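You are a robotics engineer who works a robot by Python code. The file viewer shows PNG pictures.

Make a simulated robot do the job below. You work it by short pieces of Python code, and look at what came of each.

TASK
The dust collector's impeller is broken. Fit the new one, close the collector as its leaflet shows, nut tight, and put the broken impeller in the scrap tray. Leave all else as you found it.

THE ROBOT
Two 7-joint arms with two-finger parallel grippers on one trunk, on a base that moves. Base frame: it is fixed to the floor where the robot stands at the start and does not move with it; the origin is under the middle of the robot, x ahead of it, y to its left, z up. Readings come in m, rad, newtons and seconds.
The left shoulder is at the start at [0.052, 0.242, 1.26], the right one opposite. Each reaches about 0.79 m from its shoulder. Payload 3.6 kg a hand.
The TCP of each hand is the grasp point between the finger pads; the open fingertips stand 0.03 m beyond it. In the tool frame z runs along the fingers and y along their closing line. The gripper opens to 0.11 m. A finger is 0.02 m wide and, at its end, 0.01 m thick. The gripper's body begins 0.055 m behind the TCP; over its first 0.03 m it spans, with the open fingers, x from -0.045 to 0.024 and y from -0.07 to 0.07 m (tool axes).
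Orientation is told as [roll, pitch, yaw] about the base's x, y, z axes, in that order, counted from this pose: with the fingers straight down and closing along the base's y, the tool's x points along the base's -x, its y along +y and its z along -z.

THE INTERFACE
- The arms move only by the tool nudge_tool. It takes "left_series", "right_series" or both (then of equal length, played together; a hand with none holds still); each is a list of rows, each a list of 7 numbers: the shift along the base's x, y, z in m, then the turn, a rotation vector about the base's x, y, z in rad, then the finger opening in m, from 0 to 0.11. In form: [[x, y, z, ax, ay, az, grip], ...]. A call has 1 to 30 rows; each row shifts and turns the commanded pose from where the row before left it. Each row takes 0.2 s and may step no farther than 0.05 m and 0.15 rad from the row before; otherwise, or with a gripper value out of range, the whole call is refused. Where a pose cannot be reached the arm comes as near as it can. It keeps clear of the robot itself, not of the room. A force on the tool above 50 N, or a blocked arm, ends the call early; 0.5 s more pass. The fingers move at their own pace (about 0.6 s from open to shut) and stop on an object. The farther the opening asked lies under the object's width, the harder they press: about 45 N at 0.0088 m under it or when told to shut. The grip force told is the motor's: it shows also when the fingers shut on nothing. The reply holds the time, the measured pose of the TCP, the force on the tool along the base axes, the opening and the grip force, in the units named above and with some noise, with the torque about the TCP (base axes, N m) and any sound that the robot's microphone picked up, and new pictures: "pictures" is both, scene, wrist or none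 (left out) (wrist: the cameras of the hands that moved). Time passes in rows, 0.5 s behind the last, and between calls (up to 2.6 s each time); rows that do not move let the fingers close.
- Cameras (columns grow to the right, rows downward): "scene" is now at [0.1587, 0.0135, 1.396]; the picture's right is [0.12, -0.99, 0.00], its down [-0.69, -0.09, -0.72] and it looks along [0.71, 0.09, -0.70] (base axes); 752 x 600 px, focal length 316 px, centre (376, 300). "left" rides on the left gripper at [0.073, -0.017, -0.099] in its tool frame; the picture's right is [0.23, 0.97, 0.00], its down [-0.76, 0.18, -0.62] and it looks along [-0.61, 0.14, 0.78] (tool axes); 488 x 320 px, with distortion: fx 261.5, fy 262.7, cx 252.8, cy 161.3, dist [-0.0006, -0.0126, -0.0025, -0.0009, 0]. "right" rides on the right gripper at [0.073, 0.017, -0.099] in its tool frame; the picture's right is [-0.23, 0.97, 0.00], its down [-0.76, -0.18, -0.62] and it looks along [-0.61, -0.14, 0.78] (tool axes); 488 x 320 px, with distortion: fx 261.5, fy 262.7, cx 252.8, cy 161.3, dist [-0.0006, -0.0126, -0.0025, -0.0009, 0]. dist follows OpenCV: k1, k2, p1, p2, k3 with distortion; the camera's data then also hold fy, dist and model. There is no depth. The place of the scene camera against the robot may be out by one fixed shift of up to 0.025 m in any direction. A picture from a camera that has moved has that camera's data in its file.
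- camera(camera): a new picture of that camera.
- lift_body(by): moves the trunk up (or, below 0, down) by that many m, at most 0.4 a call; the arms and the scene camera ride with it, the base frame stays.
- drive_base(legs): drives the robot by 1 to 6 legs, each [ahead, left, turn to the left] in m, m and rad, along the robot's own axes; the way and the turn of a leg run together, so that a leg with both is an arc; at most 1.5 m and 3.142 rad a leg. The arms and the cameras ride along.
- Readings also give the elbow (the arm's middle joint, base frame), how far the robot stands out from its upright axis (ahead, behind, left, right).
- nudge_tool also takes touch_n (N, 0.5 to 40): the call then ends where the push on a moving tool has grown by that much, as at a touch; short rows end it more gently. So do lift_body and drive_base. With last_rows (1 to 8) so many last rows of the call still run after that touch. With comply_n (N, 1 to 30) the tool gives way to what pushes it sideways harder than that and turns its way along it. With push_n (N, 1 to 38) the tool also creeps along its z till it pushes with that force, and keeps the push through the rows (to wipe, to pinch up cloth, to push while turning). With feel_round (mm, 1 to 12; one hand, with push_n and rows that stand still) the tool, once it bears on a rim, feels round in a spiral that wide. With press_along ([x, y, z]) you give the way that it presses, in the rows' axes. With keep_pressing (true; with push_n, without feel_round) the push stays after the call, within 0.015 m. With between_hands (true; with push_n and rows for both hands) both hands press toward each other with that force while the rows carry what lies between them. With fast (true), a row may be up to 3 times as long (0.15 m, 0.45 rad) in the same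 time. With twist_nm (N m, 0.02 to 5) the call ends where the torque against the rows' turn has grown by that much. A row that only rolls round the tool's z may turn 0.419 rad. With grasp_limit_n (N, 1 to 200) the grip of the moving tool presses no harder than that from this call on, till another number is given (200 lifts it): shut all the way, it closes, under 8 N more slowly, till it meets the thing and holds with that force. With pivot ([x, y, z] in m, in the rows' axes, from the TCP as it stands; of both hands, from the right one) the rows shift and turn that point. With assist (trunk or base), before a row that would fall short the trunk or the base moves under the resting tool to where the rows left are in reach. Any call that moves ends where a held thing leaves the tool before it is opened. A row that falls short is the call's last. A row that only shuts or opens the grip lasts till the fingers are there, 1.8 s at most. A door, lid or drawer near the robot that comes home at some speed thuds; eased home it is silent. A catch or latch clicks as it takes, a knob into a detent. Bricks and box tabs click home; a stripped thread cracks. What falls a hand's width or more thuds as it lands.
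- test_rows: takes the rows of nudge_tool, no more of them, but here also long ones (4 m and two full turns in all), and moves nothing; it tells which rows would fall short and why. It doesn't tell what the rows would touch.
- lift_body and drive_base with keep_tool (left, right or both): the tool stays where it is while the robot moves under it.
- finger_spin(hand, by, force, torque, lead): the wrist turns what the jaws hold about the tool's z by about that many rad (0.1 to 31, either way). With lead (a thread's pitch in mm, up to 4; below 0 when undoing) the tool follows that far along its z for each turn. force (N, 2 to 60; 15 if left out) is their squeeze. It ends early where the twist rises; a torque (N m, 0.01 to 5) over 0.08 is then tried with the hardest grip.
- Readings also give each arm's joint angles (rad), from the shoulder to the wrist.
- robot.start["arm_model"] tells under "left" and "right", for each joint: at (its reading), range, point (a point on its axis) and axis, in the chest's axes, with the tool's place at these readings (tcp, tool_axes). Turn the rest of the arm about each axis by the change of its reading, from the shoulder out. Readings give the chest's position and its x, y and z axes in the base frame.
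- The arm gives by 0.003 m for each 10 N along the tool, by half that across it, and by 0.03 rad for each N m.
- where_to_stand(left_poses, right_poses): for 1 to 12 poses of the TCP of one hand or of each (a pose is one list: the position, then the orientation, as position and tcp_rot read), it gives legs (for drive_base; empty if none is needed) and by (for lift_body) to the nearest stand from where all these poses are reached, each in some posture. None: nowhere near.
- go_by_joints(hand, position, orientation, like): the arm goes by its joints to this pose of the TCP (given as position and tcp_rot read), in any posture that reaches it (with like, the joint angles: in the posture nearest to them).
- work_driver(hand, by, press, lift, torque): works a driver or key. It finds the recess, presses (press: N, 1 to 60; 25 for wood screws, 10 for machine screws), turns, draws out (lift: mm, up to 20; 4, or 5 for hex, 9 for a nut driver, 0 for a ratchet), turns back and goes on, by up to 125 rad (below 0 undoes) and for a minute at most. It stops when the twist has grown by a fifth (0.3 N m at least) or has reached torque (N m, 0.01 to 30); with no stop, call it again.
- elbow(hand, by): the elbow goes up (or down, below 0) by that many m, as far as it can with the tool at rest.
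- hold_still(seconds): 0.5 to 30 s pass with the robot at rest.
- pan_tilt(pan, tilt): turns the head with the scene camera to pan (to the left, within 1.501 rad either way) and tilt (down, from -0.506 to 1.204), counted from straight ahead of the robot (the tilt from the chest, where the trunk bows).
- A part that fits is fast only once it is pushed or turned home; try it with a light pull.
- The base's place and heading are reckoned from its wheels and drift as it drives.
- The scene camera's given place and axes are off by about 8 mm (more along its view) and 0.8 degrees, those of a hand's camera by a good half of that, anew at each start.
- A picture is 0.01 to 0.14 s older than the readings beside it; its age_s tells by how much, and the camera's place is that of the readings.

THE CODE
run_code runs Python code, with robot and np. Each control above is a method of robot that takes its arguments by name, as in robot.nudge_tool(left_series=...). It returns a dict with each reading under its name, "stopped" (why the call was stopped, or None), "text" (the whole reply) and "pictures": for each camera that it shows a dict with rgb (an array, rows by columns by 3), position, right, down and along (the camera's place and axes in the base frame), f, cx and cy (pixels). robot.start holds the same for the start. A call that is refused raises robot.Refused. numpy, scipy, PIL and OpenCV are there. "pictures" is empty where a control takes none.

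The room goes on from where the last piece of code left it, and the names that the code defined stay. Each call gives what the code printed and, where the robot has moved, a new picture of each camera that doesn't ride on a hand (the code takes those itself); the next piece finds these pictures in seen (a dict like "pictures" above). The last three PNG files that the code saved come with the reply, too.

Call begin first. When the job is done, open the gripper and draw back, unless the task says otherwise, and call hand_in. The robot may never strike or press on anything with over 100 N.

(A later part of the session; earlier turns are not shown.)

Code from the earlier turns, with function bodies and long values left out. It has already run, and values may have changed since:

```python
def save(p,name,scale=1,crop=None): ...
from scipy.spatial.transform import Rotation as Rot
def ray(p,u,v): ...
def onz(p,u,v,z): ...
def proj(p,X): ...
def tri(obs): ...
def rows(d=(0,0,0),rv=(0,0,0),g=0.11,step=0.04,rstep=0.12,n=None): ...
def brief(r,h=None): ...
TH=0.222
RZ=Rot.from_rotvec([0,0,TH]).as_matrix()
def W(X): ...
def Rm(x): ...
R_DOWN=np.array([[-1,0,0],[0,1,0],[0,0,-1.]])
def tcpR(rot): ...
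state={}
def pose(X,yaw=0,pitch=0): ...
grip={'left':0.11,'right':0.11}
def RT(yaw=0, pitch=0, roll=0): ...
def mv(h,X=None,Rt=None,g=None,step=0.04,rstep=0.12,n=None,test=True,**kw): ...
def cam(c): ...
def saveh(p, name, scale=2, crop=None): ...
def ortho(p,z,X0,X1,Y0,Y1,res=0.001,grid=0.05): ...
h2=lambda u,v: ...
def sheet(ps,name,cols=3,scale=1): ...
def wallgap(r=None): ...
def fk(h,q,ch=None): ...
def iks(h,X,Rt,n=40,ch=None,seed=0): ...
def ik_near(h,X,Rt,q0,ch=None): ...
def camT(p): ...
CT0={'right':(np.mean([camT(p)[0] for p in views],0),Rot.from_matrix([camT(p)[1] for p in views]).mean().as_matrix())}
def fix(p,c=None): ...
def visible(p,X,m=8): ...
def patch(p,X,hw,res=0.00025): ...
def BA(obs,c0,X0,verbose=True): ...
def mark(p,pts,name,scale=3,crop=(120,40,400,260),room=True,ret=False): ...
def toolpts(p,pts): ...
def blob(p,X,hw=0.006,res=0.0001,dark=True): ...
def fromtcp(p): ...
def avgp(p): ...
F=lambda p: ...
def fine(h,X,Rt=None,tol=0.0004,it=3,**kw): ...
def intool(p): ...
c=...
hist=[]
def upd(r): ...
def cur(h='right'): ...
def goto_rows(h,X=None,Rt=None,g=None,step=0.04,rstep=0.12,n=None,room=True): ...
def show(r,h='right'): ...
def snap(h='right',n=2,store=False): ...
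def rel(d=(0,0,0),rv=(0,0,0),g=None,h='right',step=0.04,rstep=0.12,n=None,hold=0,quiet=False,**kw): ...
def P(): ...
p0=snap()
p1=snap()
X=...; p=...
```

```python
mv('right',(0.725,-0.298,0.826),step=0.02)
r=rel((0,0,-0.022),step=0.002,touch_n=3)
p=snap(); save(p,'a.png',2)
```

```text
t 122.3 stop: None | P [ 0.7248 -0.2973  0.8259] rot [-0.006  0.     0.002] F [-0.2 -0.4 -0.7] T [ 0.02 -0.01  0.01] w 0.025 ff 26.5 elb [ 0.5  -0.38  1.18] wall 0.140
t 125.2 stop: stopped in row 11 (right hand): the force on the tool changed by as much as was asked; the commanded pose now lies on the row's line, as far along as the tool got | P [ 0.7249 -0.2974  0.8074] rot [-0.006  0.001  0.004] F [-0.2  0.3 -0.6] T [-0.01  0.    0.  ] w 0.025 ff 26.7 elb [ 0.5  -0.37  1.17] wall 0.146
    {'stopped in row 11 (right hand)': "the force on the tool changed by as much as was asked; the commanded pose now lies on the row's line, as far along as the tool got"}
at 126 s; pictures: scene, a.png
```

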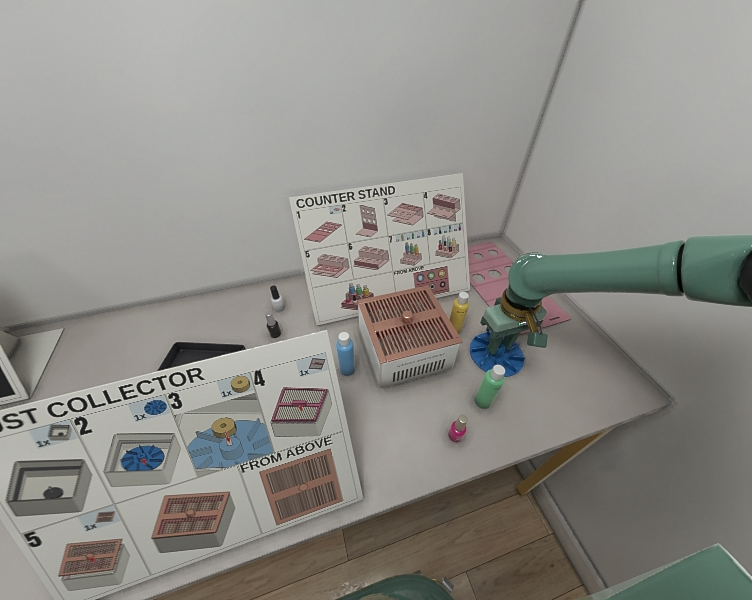

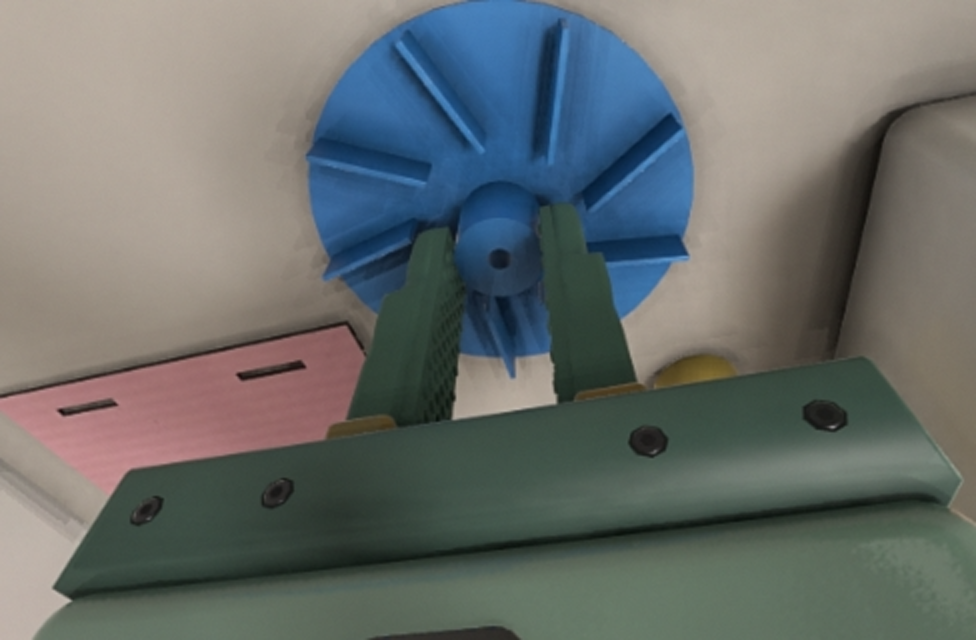

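```python
rel(g=0.04,n=1,hold=2)
rel((0,0,0.12))
mv('right',(0.64,-0.39,0.93),RT(0))
mv('right',(0.61,-0.43,0.88),RT(0))
if wallgap()>0.05: mv('right',(0.61,-0.455,0.85),RT(0))
p=snap(); save(p,'a.png',2)
print(state['right_joint angles'], Rm(fk('right',state['right_joint angles'])[2].T).T.round(3))
```

```text
t 126.7 stop: None | P [ 0.7251 -0.2971  0.8069] rot [-0.006  0.001  0.003] F [0.2 0.7 0.5] T [-0.02 -0.02  0.02] w 0.0399 ff 0.0 elb [ 0.5  -0.37  1.17] wall 0.146
    {'right_mean force': [-0.07, -0.22, 0.03]}
t 127.8 stop: None | P [ 0.7237 -0.3005  0.9281] rot [-0.007 -0.003  0.003] F [ 0.1  0.2 -0.4] T [0.02 0.01 0.02] w 0.0399 ff 0.2 elb [ 0.47 -0.4   1.22] wall 0.118
t 129.1 stop: None | P [ 0.6418 -0.3874  0.929 ] rot [ 0.002 -0.004  0.002] F [ 0.8 -1.1  0.1] T [-0.01 -0.01  0.  ] w 0.0399 ff 0.1 elb [ 0.38 -0.44  1.22] wall 0.089
t 130.1 stop: None | P [ 0.6104 -0.4289  0.8804] rot [ 0.001 -0.    -0.005] F [-0.6 -0.4 -0.2] T [0.06 0.02 0.03] w 0.0399 ff 0.1 elb [ 0.36 -0.44  1.22] wall 0.083
t 131.0 stop: None | P [ 0.6103 -0.4565  0.8493] rot [-0.004  0.005  0.001] F [ 0.3  1.2 -0.2] T [0.   0.   0.02] w 0.0399 ff 0.1 elb [ 0.38 -0.44  1.21] wall 0.074
[1.415, 1.445, -1.93, 1.492, 1.883, -1.119, 0.358] [[ 0.313 -0.064  1.235]
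 [ 0.313 -0.132  1.235]
 [ 0.325 -0.225  1.231]
 [ 0.376 -0.438  1.207]
 [ 0.452 -0.463  1.154]
 [ 0.611 -0.455  1.04 ]
 [ 0.611 -0.455  0.986]]
at 131 s; pictures: scene, a.png
```

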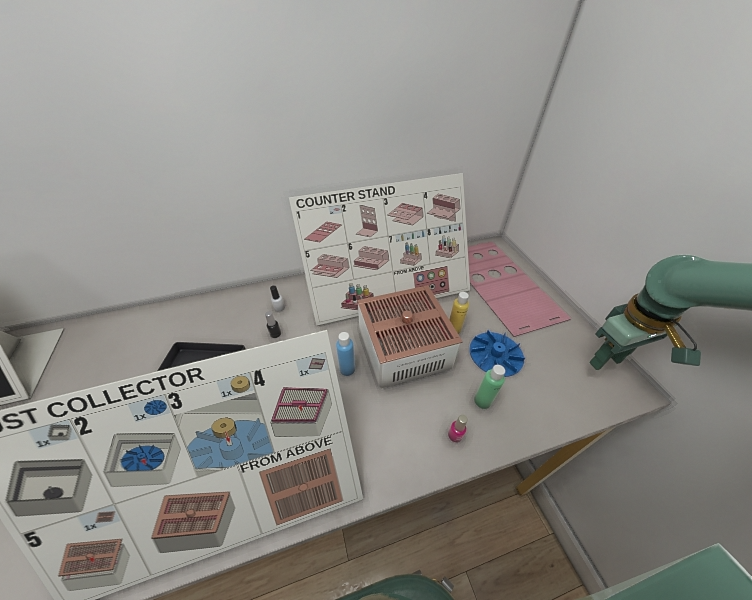

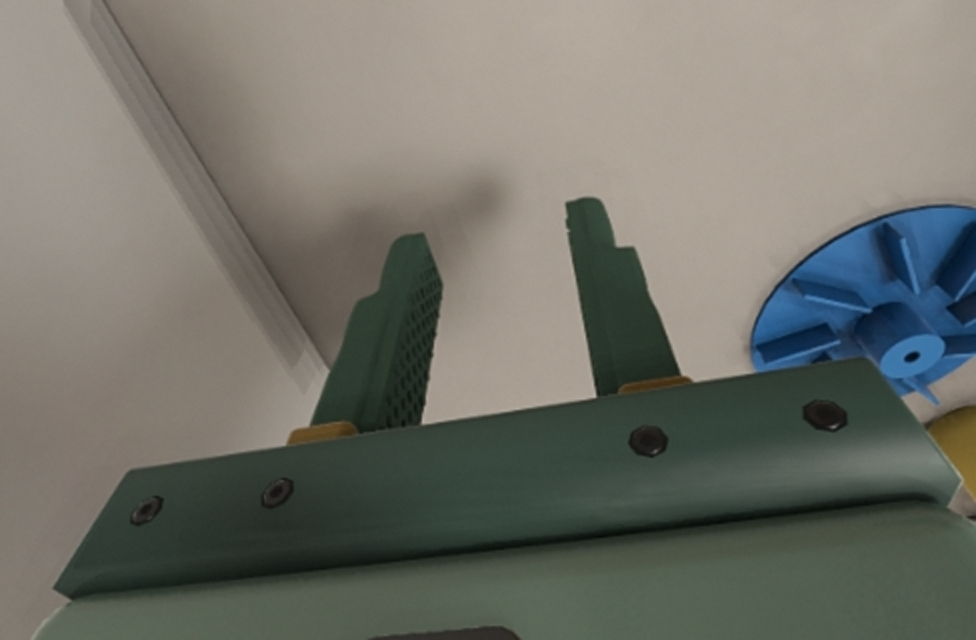

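```python
mv('right',(0.63,-0.42,0.97),RT(0))
mv('right',(0.74,-0.105,0.99),RT(0),g=0.11); pG0=snap(n=3)
mv('right',(0.7994,-0.1014,0.93),RT(0),g=0.04); pG1=snap(n=3)
save(ortho(pG0,0.8585,0.69,0.91,-0.21,0.01,0.00025,0.02),'a.png')
save(ortho(pG1,0.877,0.77,0.83,-0.13,-0.07,0.0001,0.01),'b.png')
save(pG1,'c.png',2)
```

```text
t 132.6 stop: None | P [ 0.6268 -0.4201  0.9719] rot [ 0.003 -0.001  0.   ] F [-0.2  0.5 -0.5] T [ 0.01 -0.    0.01] w 0.0399 ff 0.1 elb [ 0.34 -0.44  1.22] wall 0.080
t 135.0 stop: None | P [ 0.7422 -0.1051  0.9885] rot [ 0.002 -0.001 -0.002] F [-0.1  0.3 -0.7] T [ 0.01 -0.02 -0.03] w 0.11 ff 0.1 elb [ 0.56 -0.32  1.23] wall 0.193
t 136.8 stop: None | P [ 0.7995 -0.1027  0.9306] rot [-0.001  0.001 -0.002] F [-0.5 -0.2 -0.3] T [-0.01  0.01  0.02] w 0.0802 ff 0.1 elb [ 0.58 -0.28  1.19] wall 0.234
at 138 s; pictures: scene, a.png, b.png, c.png
```

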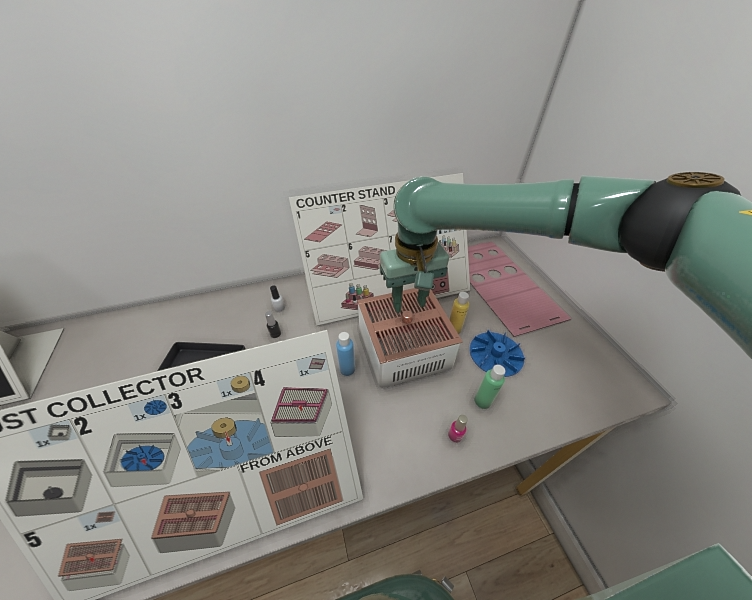

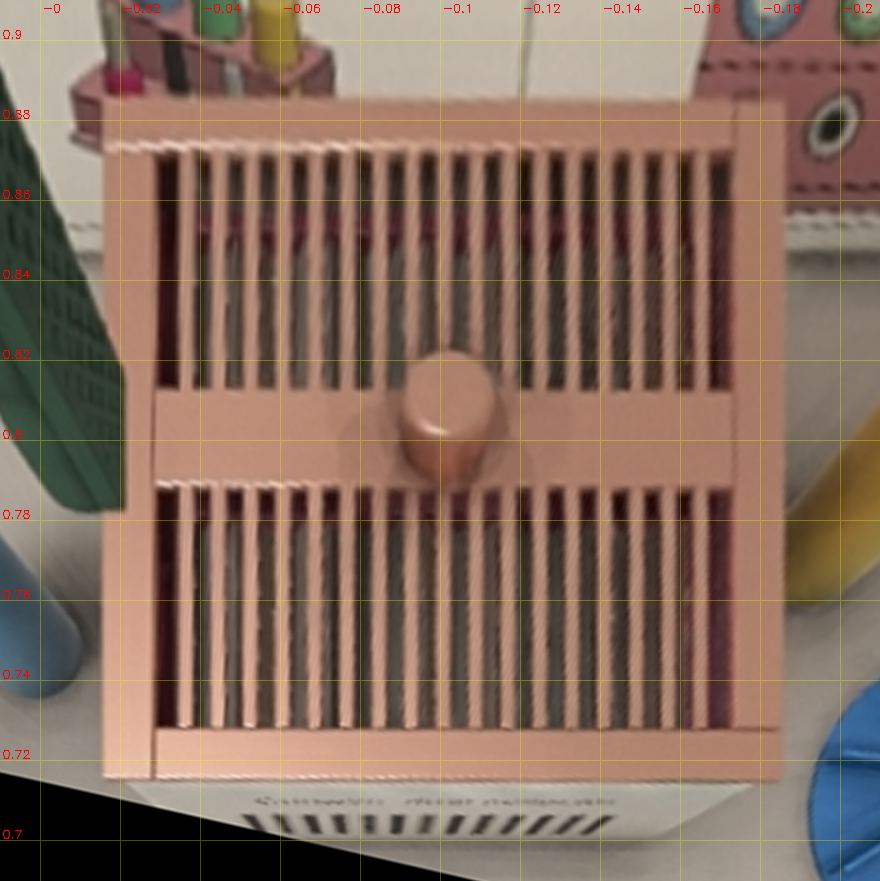

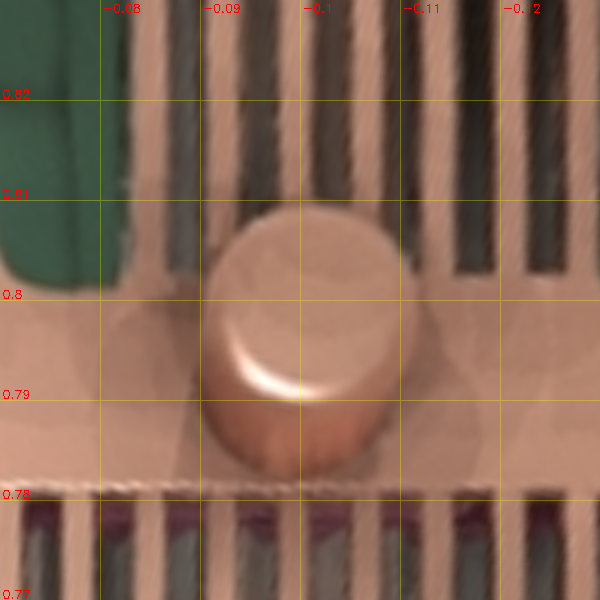

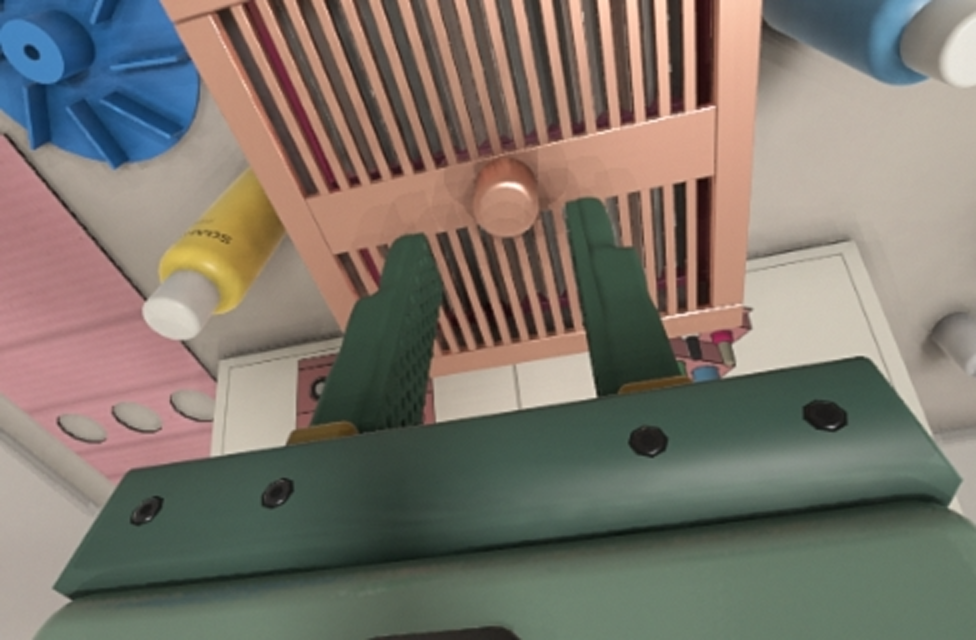

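```python
mv('right',(0.8001,-0.1009,0.905),RT(0),g=0.036,step=0.02)
r=rel((0,0,-0.0135),step=0.003,touch_n=3)
rel(g=0.0,n=1,hold=4,grasp_limit_n=45)
pG2=snap(); G_grasp=P().copy(); G_R=state['R'].copy()
r=rel((0,0,0.004),step=0.001,hold=3,touch_n=12)
r=rel((0,0,0.02),step=0.003,hold=3,touch_n=12)
p=snap(); save(p,'a.png',2); print(G_grasp)
```

```text
t 139.3 stop: None | P [ 0.8011 -0.1001  0.9059] rot [ 0.004  0.002 -0.004] F [-0.2  0.1  0. ] T [-0.04 -0.03 -0.01] w 0.0359 ff 0.1 elb [ 0.58 -0.27  1.17] wall 0.241
t 141.4 stop: None | P [ 0.8001 -0.101   0.8928] rot [ 0.003  0.001 -0.004] F [0.2 0.5 1.1] T [-0.02 -0.01  0.04] w 0.0359 ff 0.1 elb [ 0.58 -0.28  1.17] wall 0.243
t 142.8 stop: None | P [ 0.8001 -0.1006  0.8927] rot [ 0.004  0.002 -0.004] F [-1.2 -0.6 -0.2] T [0. 0. 0.] w 0.021 ff 44.6 elb [ 0.58 -0.28  1.17] wall 0.243
    {'right_mean force': [0.03, -0.26, -0.01]}
t 144.9 stop: None | P [ 0.8002 -0.1015  0.8953] rot [ 0.003  0.003 -0.005] F [ 0.1 -0.4 -1.5] T [0.   0.01 0.02] w 0.021 ff 44.8 elb [ 0.58 -0.27  1.17] wall 0.242
    {'right_mean force': [-0.26, 0.04, -1.8]}
t 147.1 stop: None | P [ 0.8007 -0.1015  0.9167] rot [ 0.005  0.002 -0.006] F [-0.3 -0.  -1.9] T [-0.01 -0.01  0.  ] w 0.0198 ff 44.8 elb [ 0.59 -0.28  1.18] wall 0.238
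    {'right_mean force': [-0.31, -0.5, -2.13]}
[ 0.80018807 -0.10048374  0.89270907]
at 148 s; pictures: scene, a.png
```

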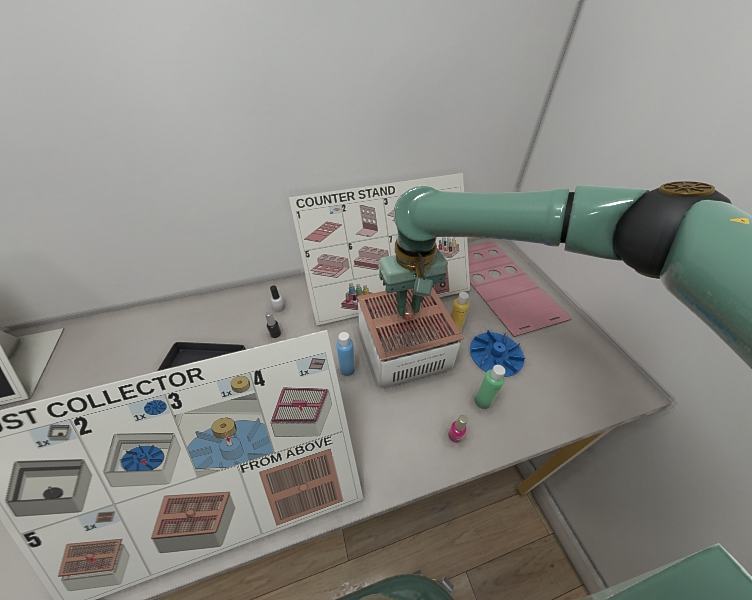

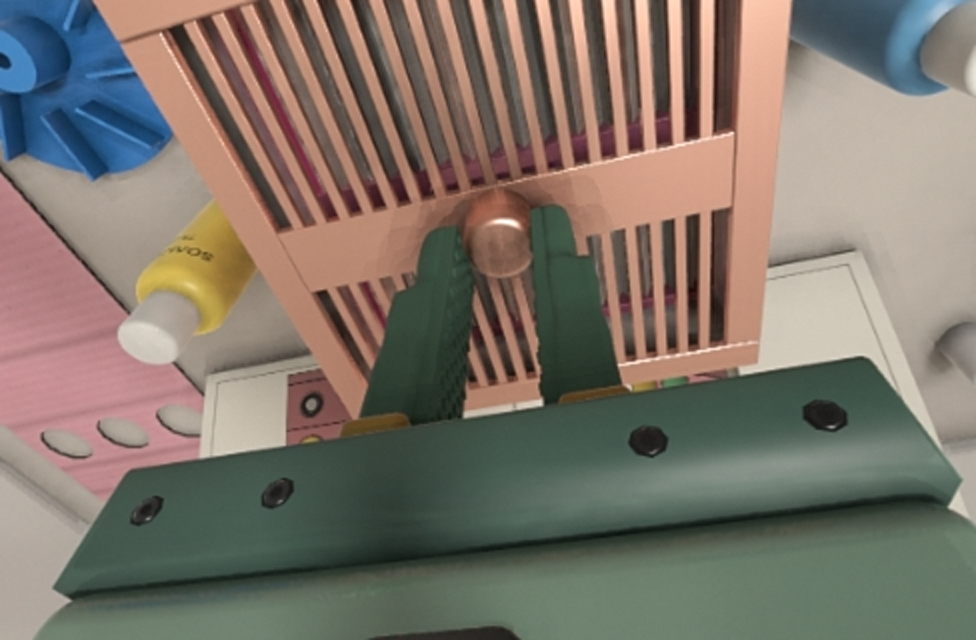

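```python
rel((0,0,0.06),step=0.015)
mv('right',(0.66,-0.38,0.975),step=0.025)
mv('right',(0.612,-0.458,0.95),step=0.02)
mv('right',(0.612,-0.458,0.85),step=0.02)
p=snap(); save(np.vstack([pG2['rgb'],p['rgb']]),'a.png',1.6)
```

```text
t 149.2 stop: None | P [ 0.7988 -0.101   0.9757] rot [ 0.005  0.002 -0.005] F [ 0.7 -0.1 -1.8] T [ 0.01 -0.    0.01] w 0.0198 ff 45.1 elb [ 0.58 -0.29  1.22] wall 0.228
t 152.4 stop: None | P [ 0.658  -0.3789  0.9753] rot [ 0.005 -0.002 -0.001] F [-0.6  0.5 -2.3] T [-0.01 -0.02  0.01] w 0.0198 ff 44.8 elb [ 0.38 -0.44  1.22] wall 0.091
t 153.8 stop: None | P [ 0.6138 -0.4598  0.9479] rot [ 0.006 -0.002  0.   ] F [ 0.5 -0.1 -1.8] T [-0.    0.03  0.01] w 0.0198 ff 44.6 elb [ 0.34 -0.44  1.23] wall 0.068
t 155.3 stop: None | P [ 0.6119 -0.4591  0.8513] rot [ 0.006 -0.002 -0.002] F [-0.2 -0.7 -2.4] T [ 0.04 -0.04  0.02] w 0.0198 ff 45.1 elb [ 0.37 -0.44  1.21] wall 0.071
at 156 s; pictures: scene, a.png
```

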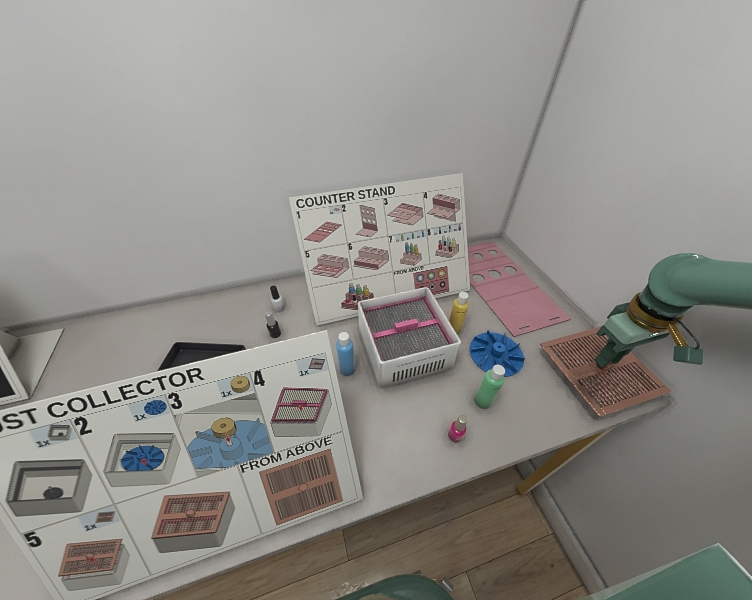

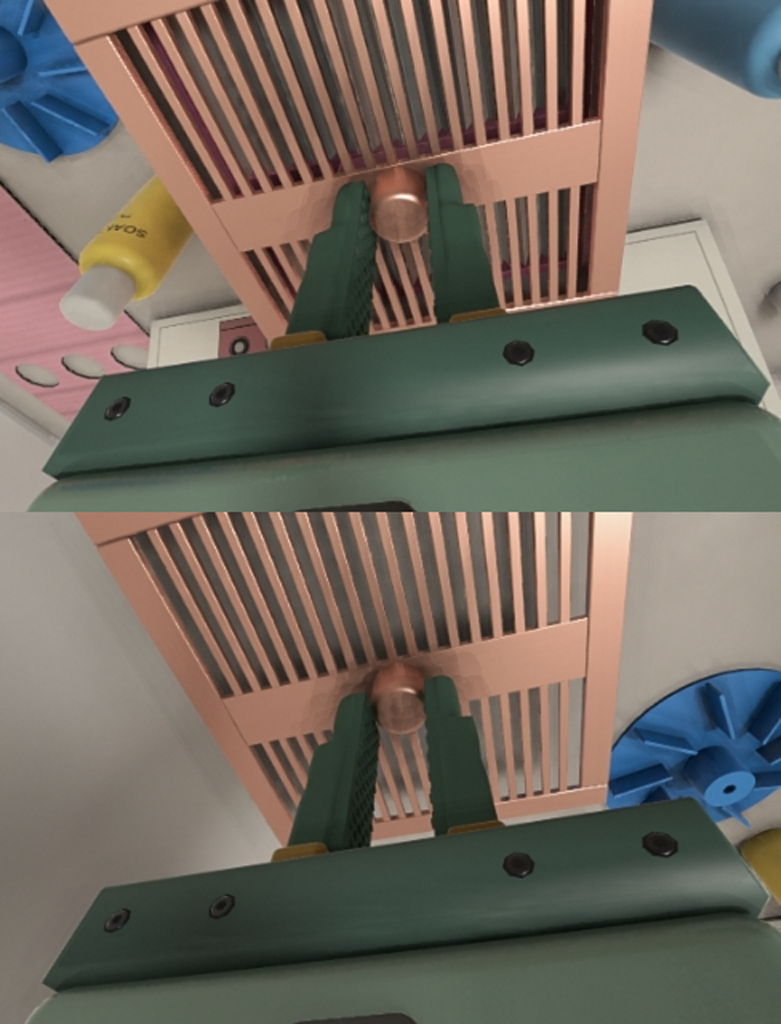

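```python
save(np.hstack([pG2['rgb'][60:200,180:330],p['rgb'][60:200,180:330]]),'a.png',4)
pG3=p
r=rel((0,0,-0.06),step=0.003,touch_n=2.5)
p=snap(); save(p,'b.png',2)
```

```text
t 159.2 stop: stopped in row 15 (right hand): the force on the tool changed by as much as was asked; the commanded pose now lies on the row's line, as far along as the tool got | P [ 0.6139 -0.458   0.8126] rot [ 0.006 -0.002 -0.003] F [ 0.3  0.3 -2.3] T [ 0.01 -0.01 -0.01] w 0.0198 ff 44.8 elb [ 0.39 -0.43  1.19] wall 0.072
    {'stopped in row 15 (right hand)': "the force on the tool changed by as much as was asked; the commanded pose now lies on the row's line, as far along as the tool got"}
at 160 s; pictures: scene, a.png, b.png
```

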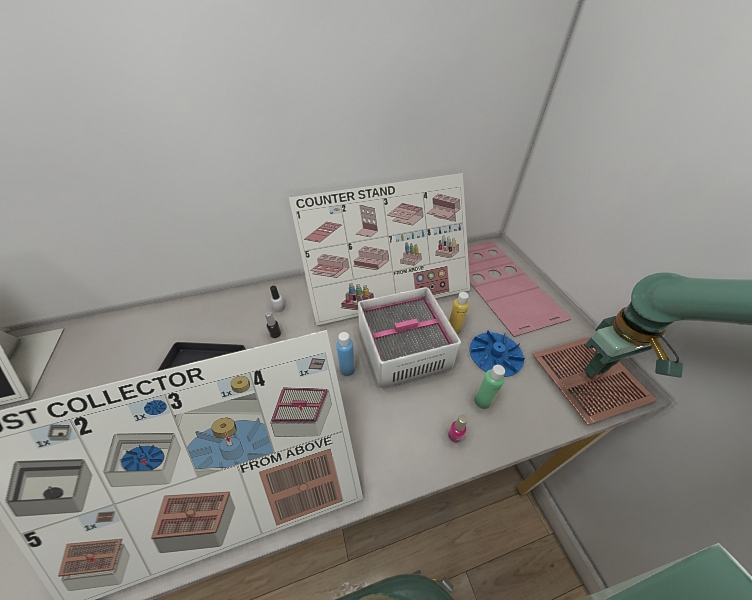

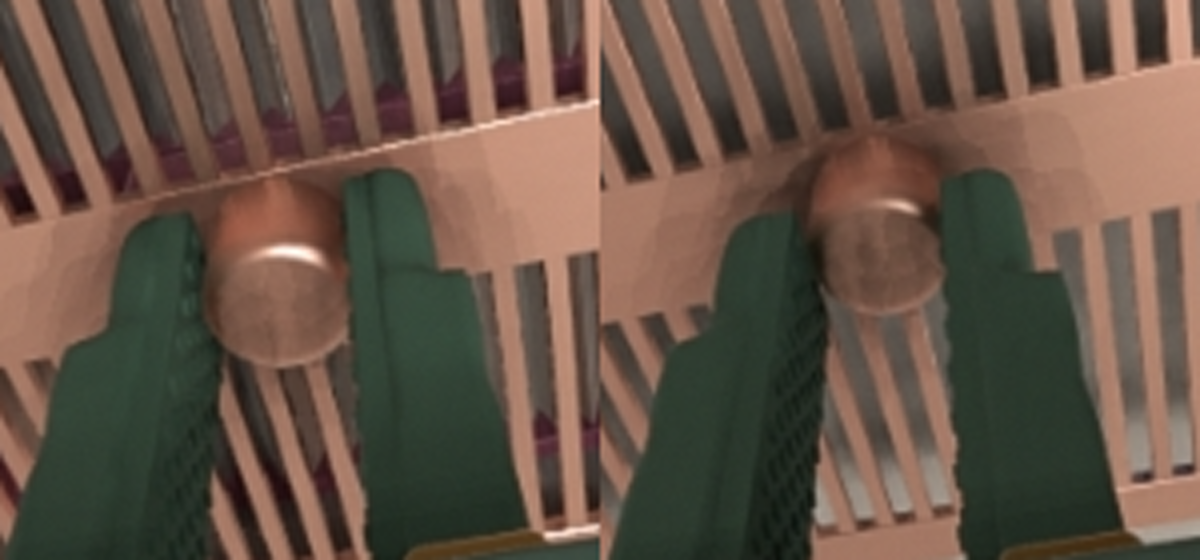

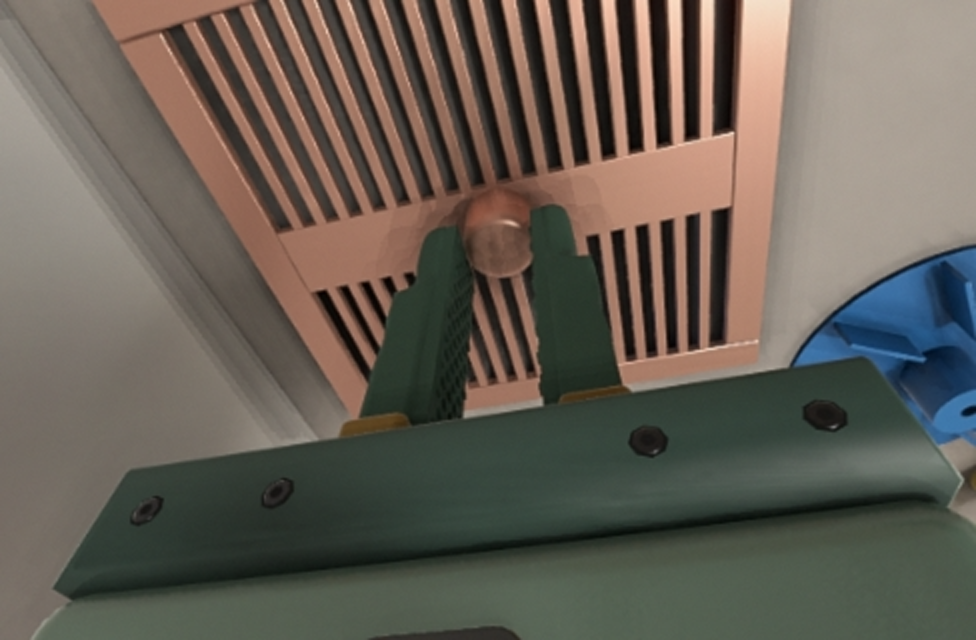

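```python
r=rel((0,0,-0.001),hold=4)
r=rel(g=0.04,n=1,hold=3)
rel((0,0,0.04),step=0.02)
pG4=snap(); save(ortho(pG4,0.768,0.52,0.72,-0.56,-0.36,0.00025,0.02),'a.png')
mv('right',(0.63,-0.42,0.97),RT(0))
mv('right',(0.73,-0.105,0.97),RT(0),g=0.11); pF0=snap(n=3)
save(pF0,'b.png',2)
save(ortho(pF0,0.855,0.69,0.91,-0.21,0.01,0.00025,0.02),'c.png')
```

```text
t 160.7 stop: None | P [ 0.6139 -0.4581  0.8125] rot [ 0.006 -0.002 -0.003] F [-0.7  0.1 -1.3] T [ 0.01  0.04 -0.06] w 0.0198 ff 44.8 elb [ 0.39 -0.43  1.19] wall 0.072
    {'right_mean force': [-0.21, -0.04, -1.65]}
t 162.1 stop: None | P [ 0.6141 -0.4577  0.8121] rot [ 0.006 -0.001 -0.002] F [ 0.1  0.6 -0.3] T [-0.01  0.    0.01] w 0.0395 ff 0.1 elb [ 0.39 -0.43  1.19] wall 0.072
    {'right_mean force': [-0.21, -0.36, -0.32]}
t 163.1 stop: None | P [ 0.6133 -0.459   0.8521] rot [ 0.004 -0.001 -0.002] F [0.3 0.6 0.5] T [ 0.    0.   -0.04] w 0.0395 ff 0.0 elb [ 0.37 -0.44  1.2 ] wall 0.072
t 164.8 stop: None | P [ 0.6313 -0.4191  0.9705] rot [-0.006 -0.005  0.005] F [ 0.6  0.4 -0.4] T [ 0.01 -0.    0.  ] w 0.0395 ff 0.2 elb [ 0.35 -0.45  1.23] wall 0.080
t 167.1 stop: None | P [ 0.7278 -0.1075  0.9699] rot [ 0.004  0.001 -0.007] F [ 0.5  0.5 -0.2] T [-0.01  0.   -0.01] w 0.1102 ff 0.0 elb [ 0.55 -0.33  1.21] wall 0.186
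at 168 s; pictures: scene, a.png, b.png, c.png
```

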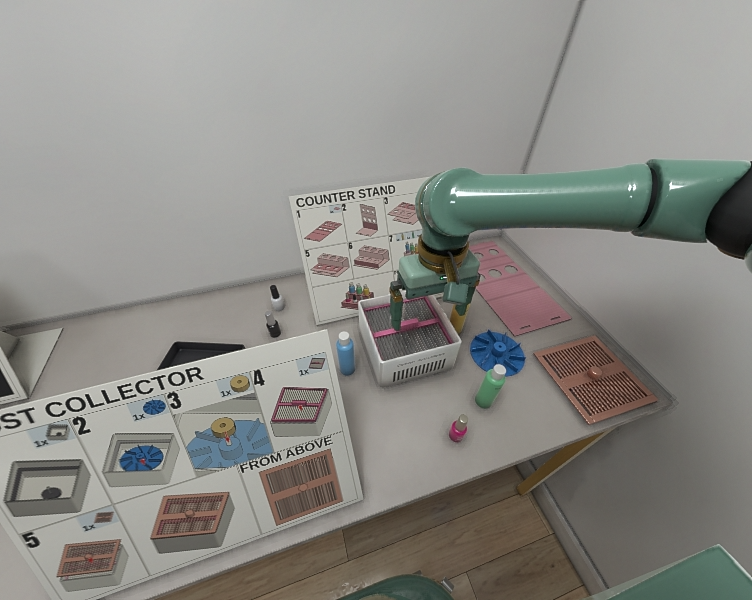

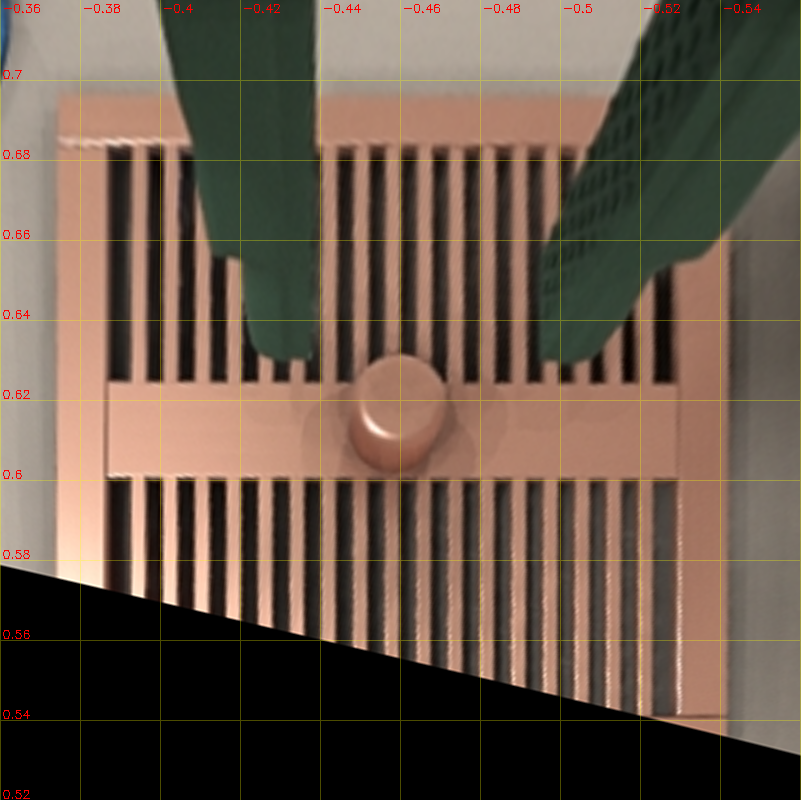

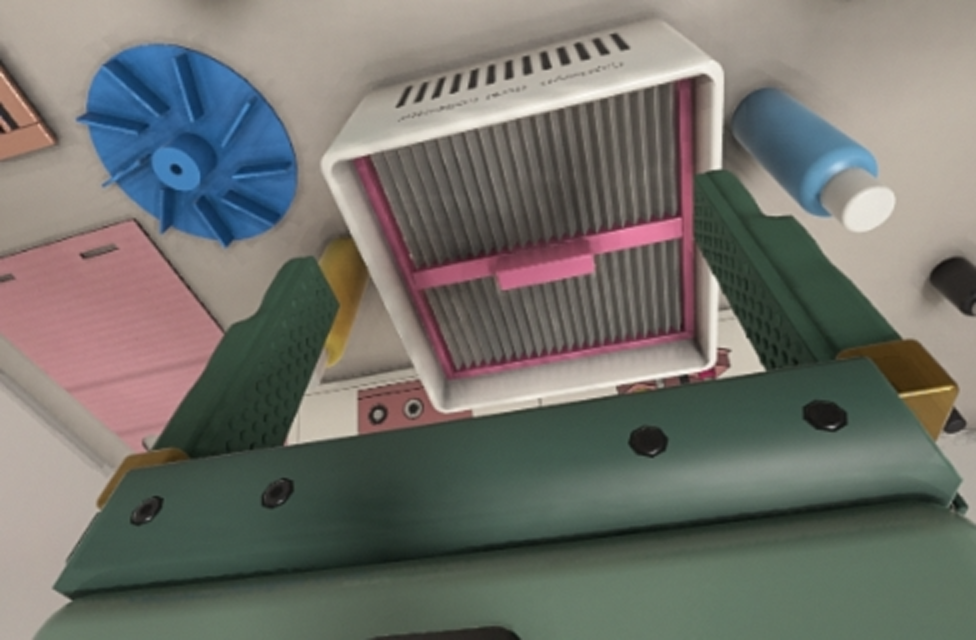

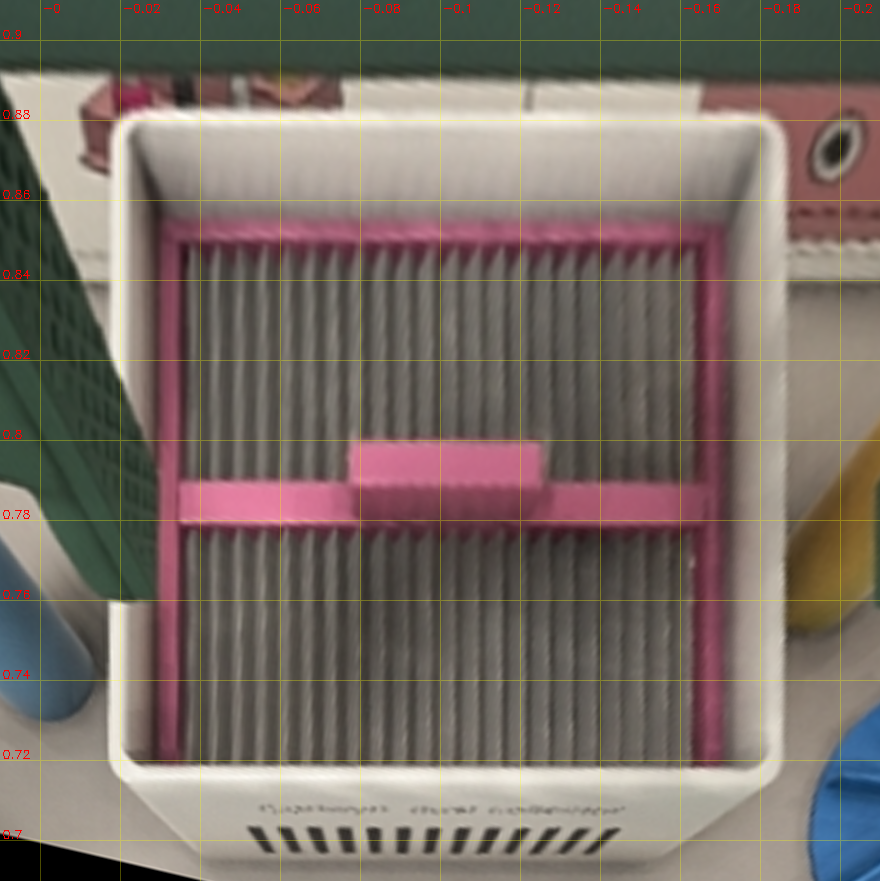

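```python
mv('right',(0.80,-0.16,0.97),RT(np.pi/2),g=0.11,rstep=0.14); pF1=snap(n=3)
mv('right',(0.80,-0.101,0.92),RT(np.pi/2),g=0.06); pF2=snap(n=3)
save(pF1,'a.png',2); save(pF2,'b.png',2)
save(np.hstack([ortho(p,0.846,0.76,0.84-1e-9,-0.14,-0.06-1e-9,0.0002,0.01) for p in (pF0,pF1,pF2)]),'c.png')
```

```text
t 170.6 stop: None | P [ 0.8001 -0.1564  0.9699] rot [0.002 0.003 1.576] F [-0.3 -0.4  0.5] T [0.02 0.04 0.  ] w 0.1102 ff 0.2 elb [ 0.56 -0.32  1.18] wall 0.203
t 172.3 stop: None | P [ 0.799  -0.1004  0.9199] rot [0.002 0.002 1.571] F [ 0.1 -0.1 -0.3] T [ 0.01  0.01 -0.01] w 0.06 ff 0.2 elb [ 0.58 -0.28  1.16] wall 0.240
at 173 s; pictures: scene, a.png, b.png, c.png
```

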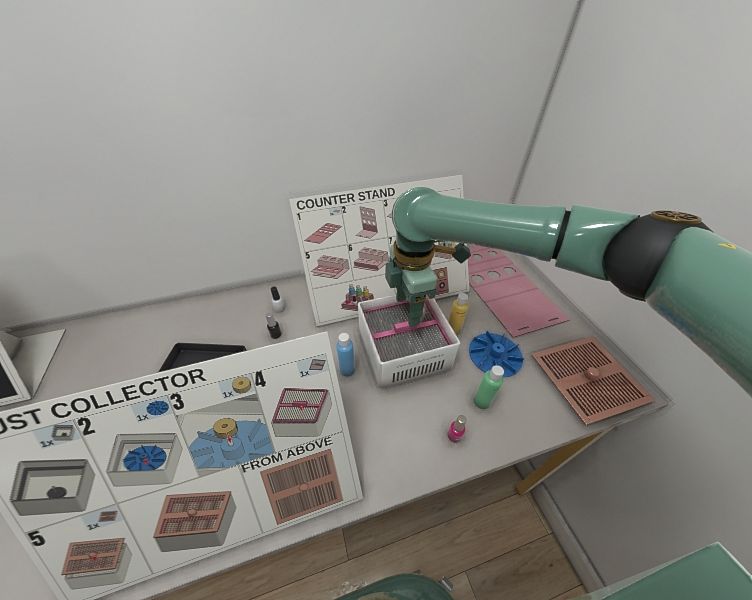

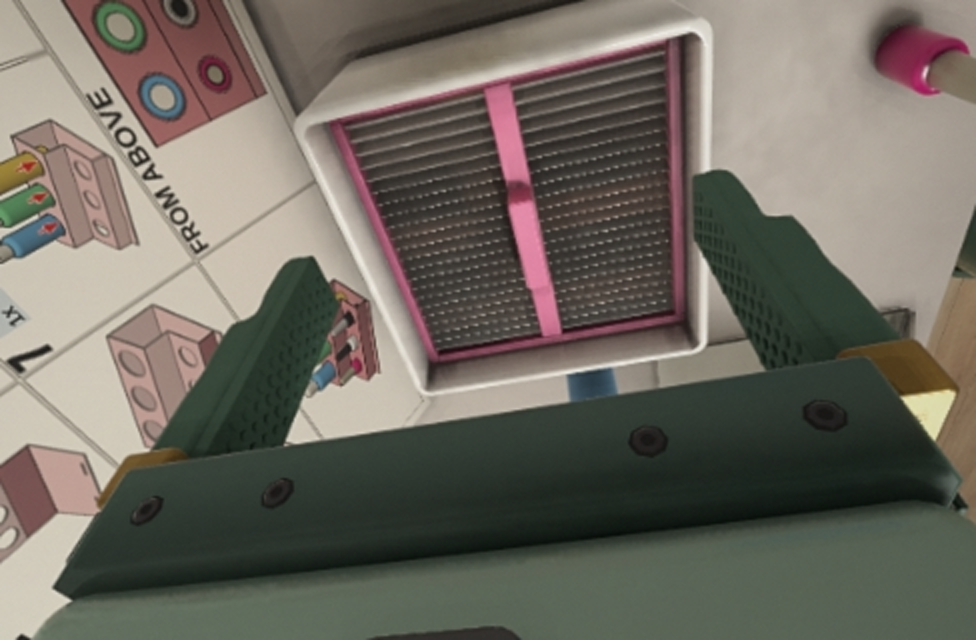

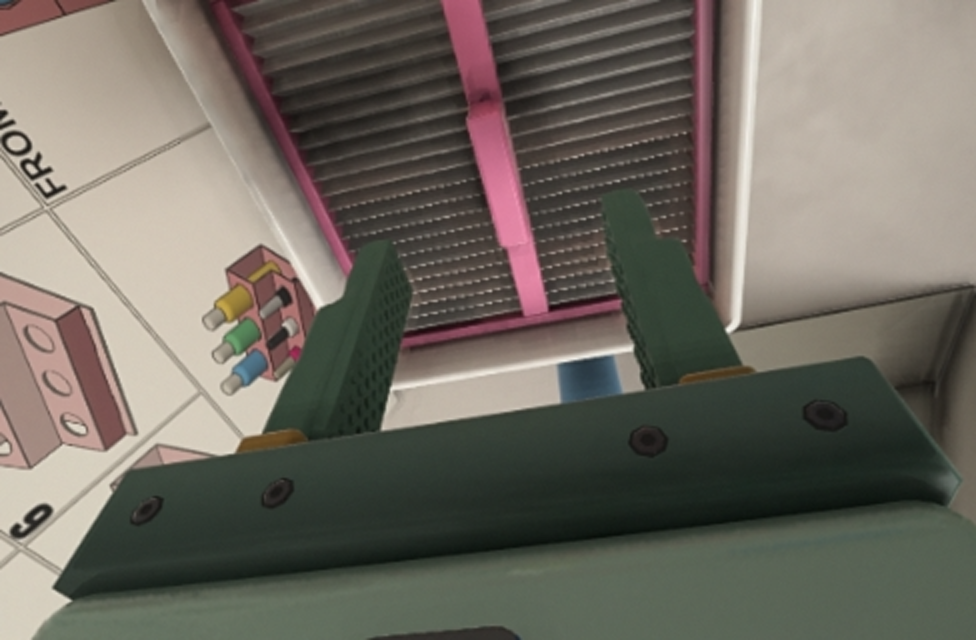

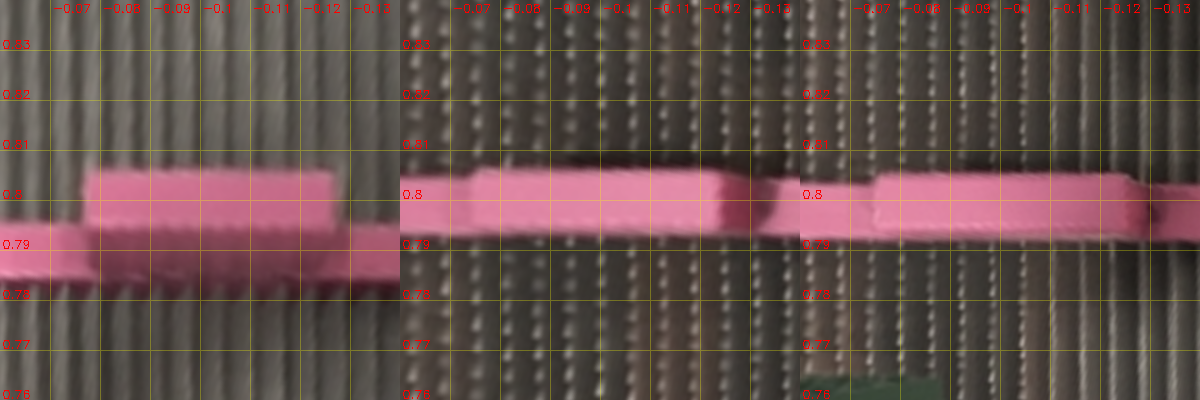

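```python
save(np.hstack([ortho(p,0.83,0.70,0.90-1e-9,-0.20,0.0-1e-9,0.0003,0.02) for p in (pF0,pF1)]),'c.png')
mv('right',(0.7997,-0.1008,0.885),RT(np.pi/2-0.004),g=0.028,step=0.02)
r=rel((0,0,-0.024),step=0.003,touch_n=3)
if r['stopped']: rel((0,0,0.001))
rel(g=0.0,n=1,hold=4,grasp_limit_n=30)
pF3=snap(); F_grasp=P().copy(); F_R=state['R'].copy()
r=rel((0,0,0.004),step=0.001,hold=3,touch_n=8)
pF4=snap()
r=rel((0,0,0.006),step=0.001,hold=3,touch_n=8)
pF5=snap()
save(np.hstack([p['rgb'][20:220,150:350] for p in (pF3,pF4,pF5)]),'a.png',2.3); print(F_grasp)
```

```text
t 173.8 stop: None | P [ 0.8018 -0.101   0.8855] rot [0.002 0.002 1.573] F [-0.6 -0.2 -0.5] T [-0.04 -0.    0.  ] w 0.028 ff 0.0 elb [ 0.58 -0.27  1.14] wall 0.249
t 176.2 stop: stopped in row 8 (right hand): the force on the tool changed by as much as was asked; the commanded pose now lies on the row's line, as far along as the tool got | P [ 0.8027 -0.1006  0.8644] rot [-0.    -0.     1.572] F [ 0.2 -0.1  1.4] T [ 0.02  0.01 -0.01] w 0.028 ff 0.0 elb [ 0.57 -0.26  1.13] wall 0.256
    {'stopped in row 8 (right hand)': "the force on the tool changed by as much as was asked; the commanded pose now lies on the row's line, as far along as the tool got"}
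t 176.8 stop: None | P [ 0.8015 -0.102   0.8642] rot [0.003 0.002 1.571] F [ 0.3 -0.8  0.3] T [-0.04  0.02 -0.02] w 0.028 ff 0.1 elb [ 0.57 -0.26  1.13] wall 0.255
t 178.5 stop: None | P [ 0.8021 -0.1012  0.8649] rot [6.000e-03 1.000e-03 1.565e+00] F [-0.3 -0.3  1.1] T [0.02 0.05 0.02] w 0.011 ff 29.1 elb [ 0.57 -0.26  1.13] wall 0.255
    {'right_mean force': [-0.18, -0.35, 0.22]}
t 180.6 stop: None | P [ 0.8023 -0.1022  0.8683] rot [6.000e-03 1.000e-03 1.565e+00] F [-1.4  0.  -0.5] T [-0.03  0.06  0.04] w 0.011 ff 29.4 elb [ 0.58 -0.27  1.13] wall 0.254
    {'right_mean force': [-0.8, 0.12, -0.87]}
t 183.1 stop: None | P [ 0.8015 -0.1018  0.8747] rot [0.005 0.002 1.565] F [-0.3 -0.5 -1.7] T [-0.   -0.02 -0.03] w 0.011 ff 29.0 elb [ 0.58 -0.27  1.13] wall 0.251
    {'right_mean force': [0.12, -0.04, -0.84]}
[ 0.80239466 -0.10139153  0.86486491]
at 184 s; pictures: scene, c.png, a.png
```

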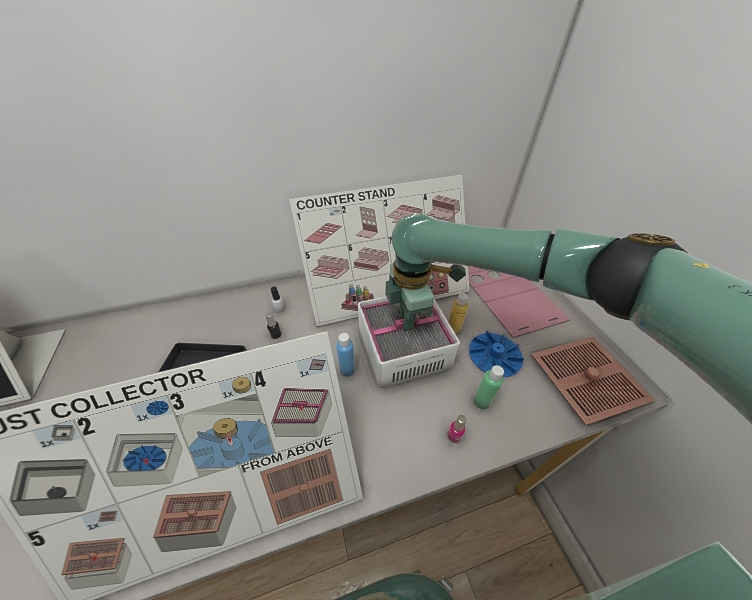

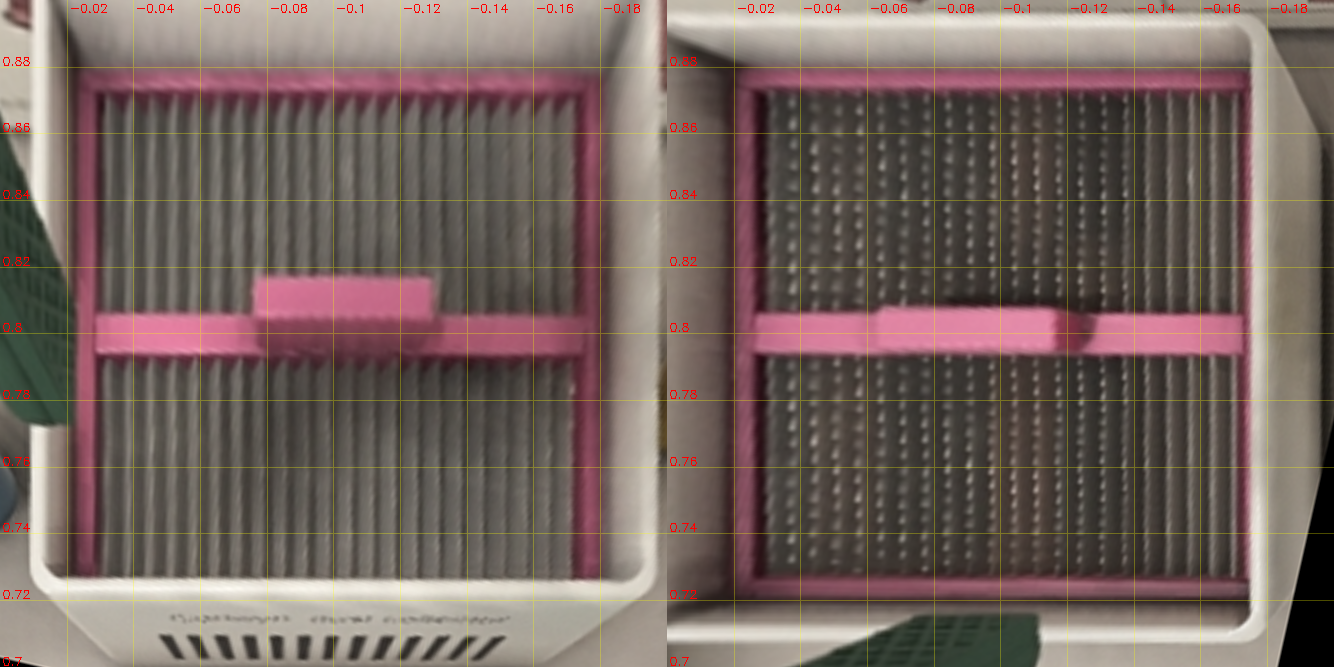

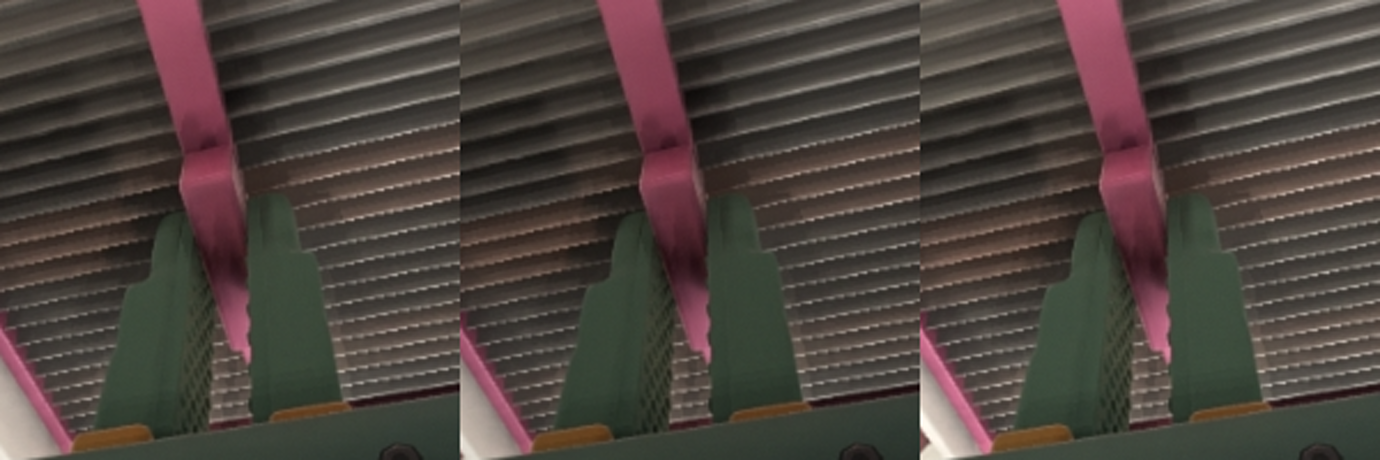

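```python
r=rel((-0.0015,0.0005,0.006),step=0.002,touch_n=6)
r=rel((0,0,0.03),step=0.003,hold=3,touch_n=6)
if not r['stopped']: r=rel((0,0,0.05),step=0.015)
p=snap(); save(p,'a.png',2)
```

```text
t 184.8 stop: None | P [ 0.8004 -0.1004  0.8805] rot [4.000e-03 1.000e-03 1.566e+00] F [ 0.4  0.6 -1.5] T [-0.07 -0.01  0.06] w 0.011 ff 29.3 elb [ 0.58 -0.27  1.14] wall 0.249
t 187.6 stop: None | P [ 0.8009 -0.1014  0.9104] rot [0.005 0.002 1.564] F [-0.4  0.1 -0.8] T [0.03 0.01 0.  ] w 0.011 ff 29.4 elb [ 0.58 -0.28  1.15] wall 0.242
    {'right_mean force': [0.33, 0.11, -0.49]}
t 188.9 stop: None | P [ 0.7998 -0.1012  0.9597] rot [0.004 0.002 1.566] F [ 1.3  0.3 -1.1] T [-0.03  0.02 -0.04] w 0.011 ff 28.8 elb [ 0.57 -0.28  1.17] wall 0.233
at 189 s; pictures: scene, a.png
```

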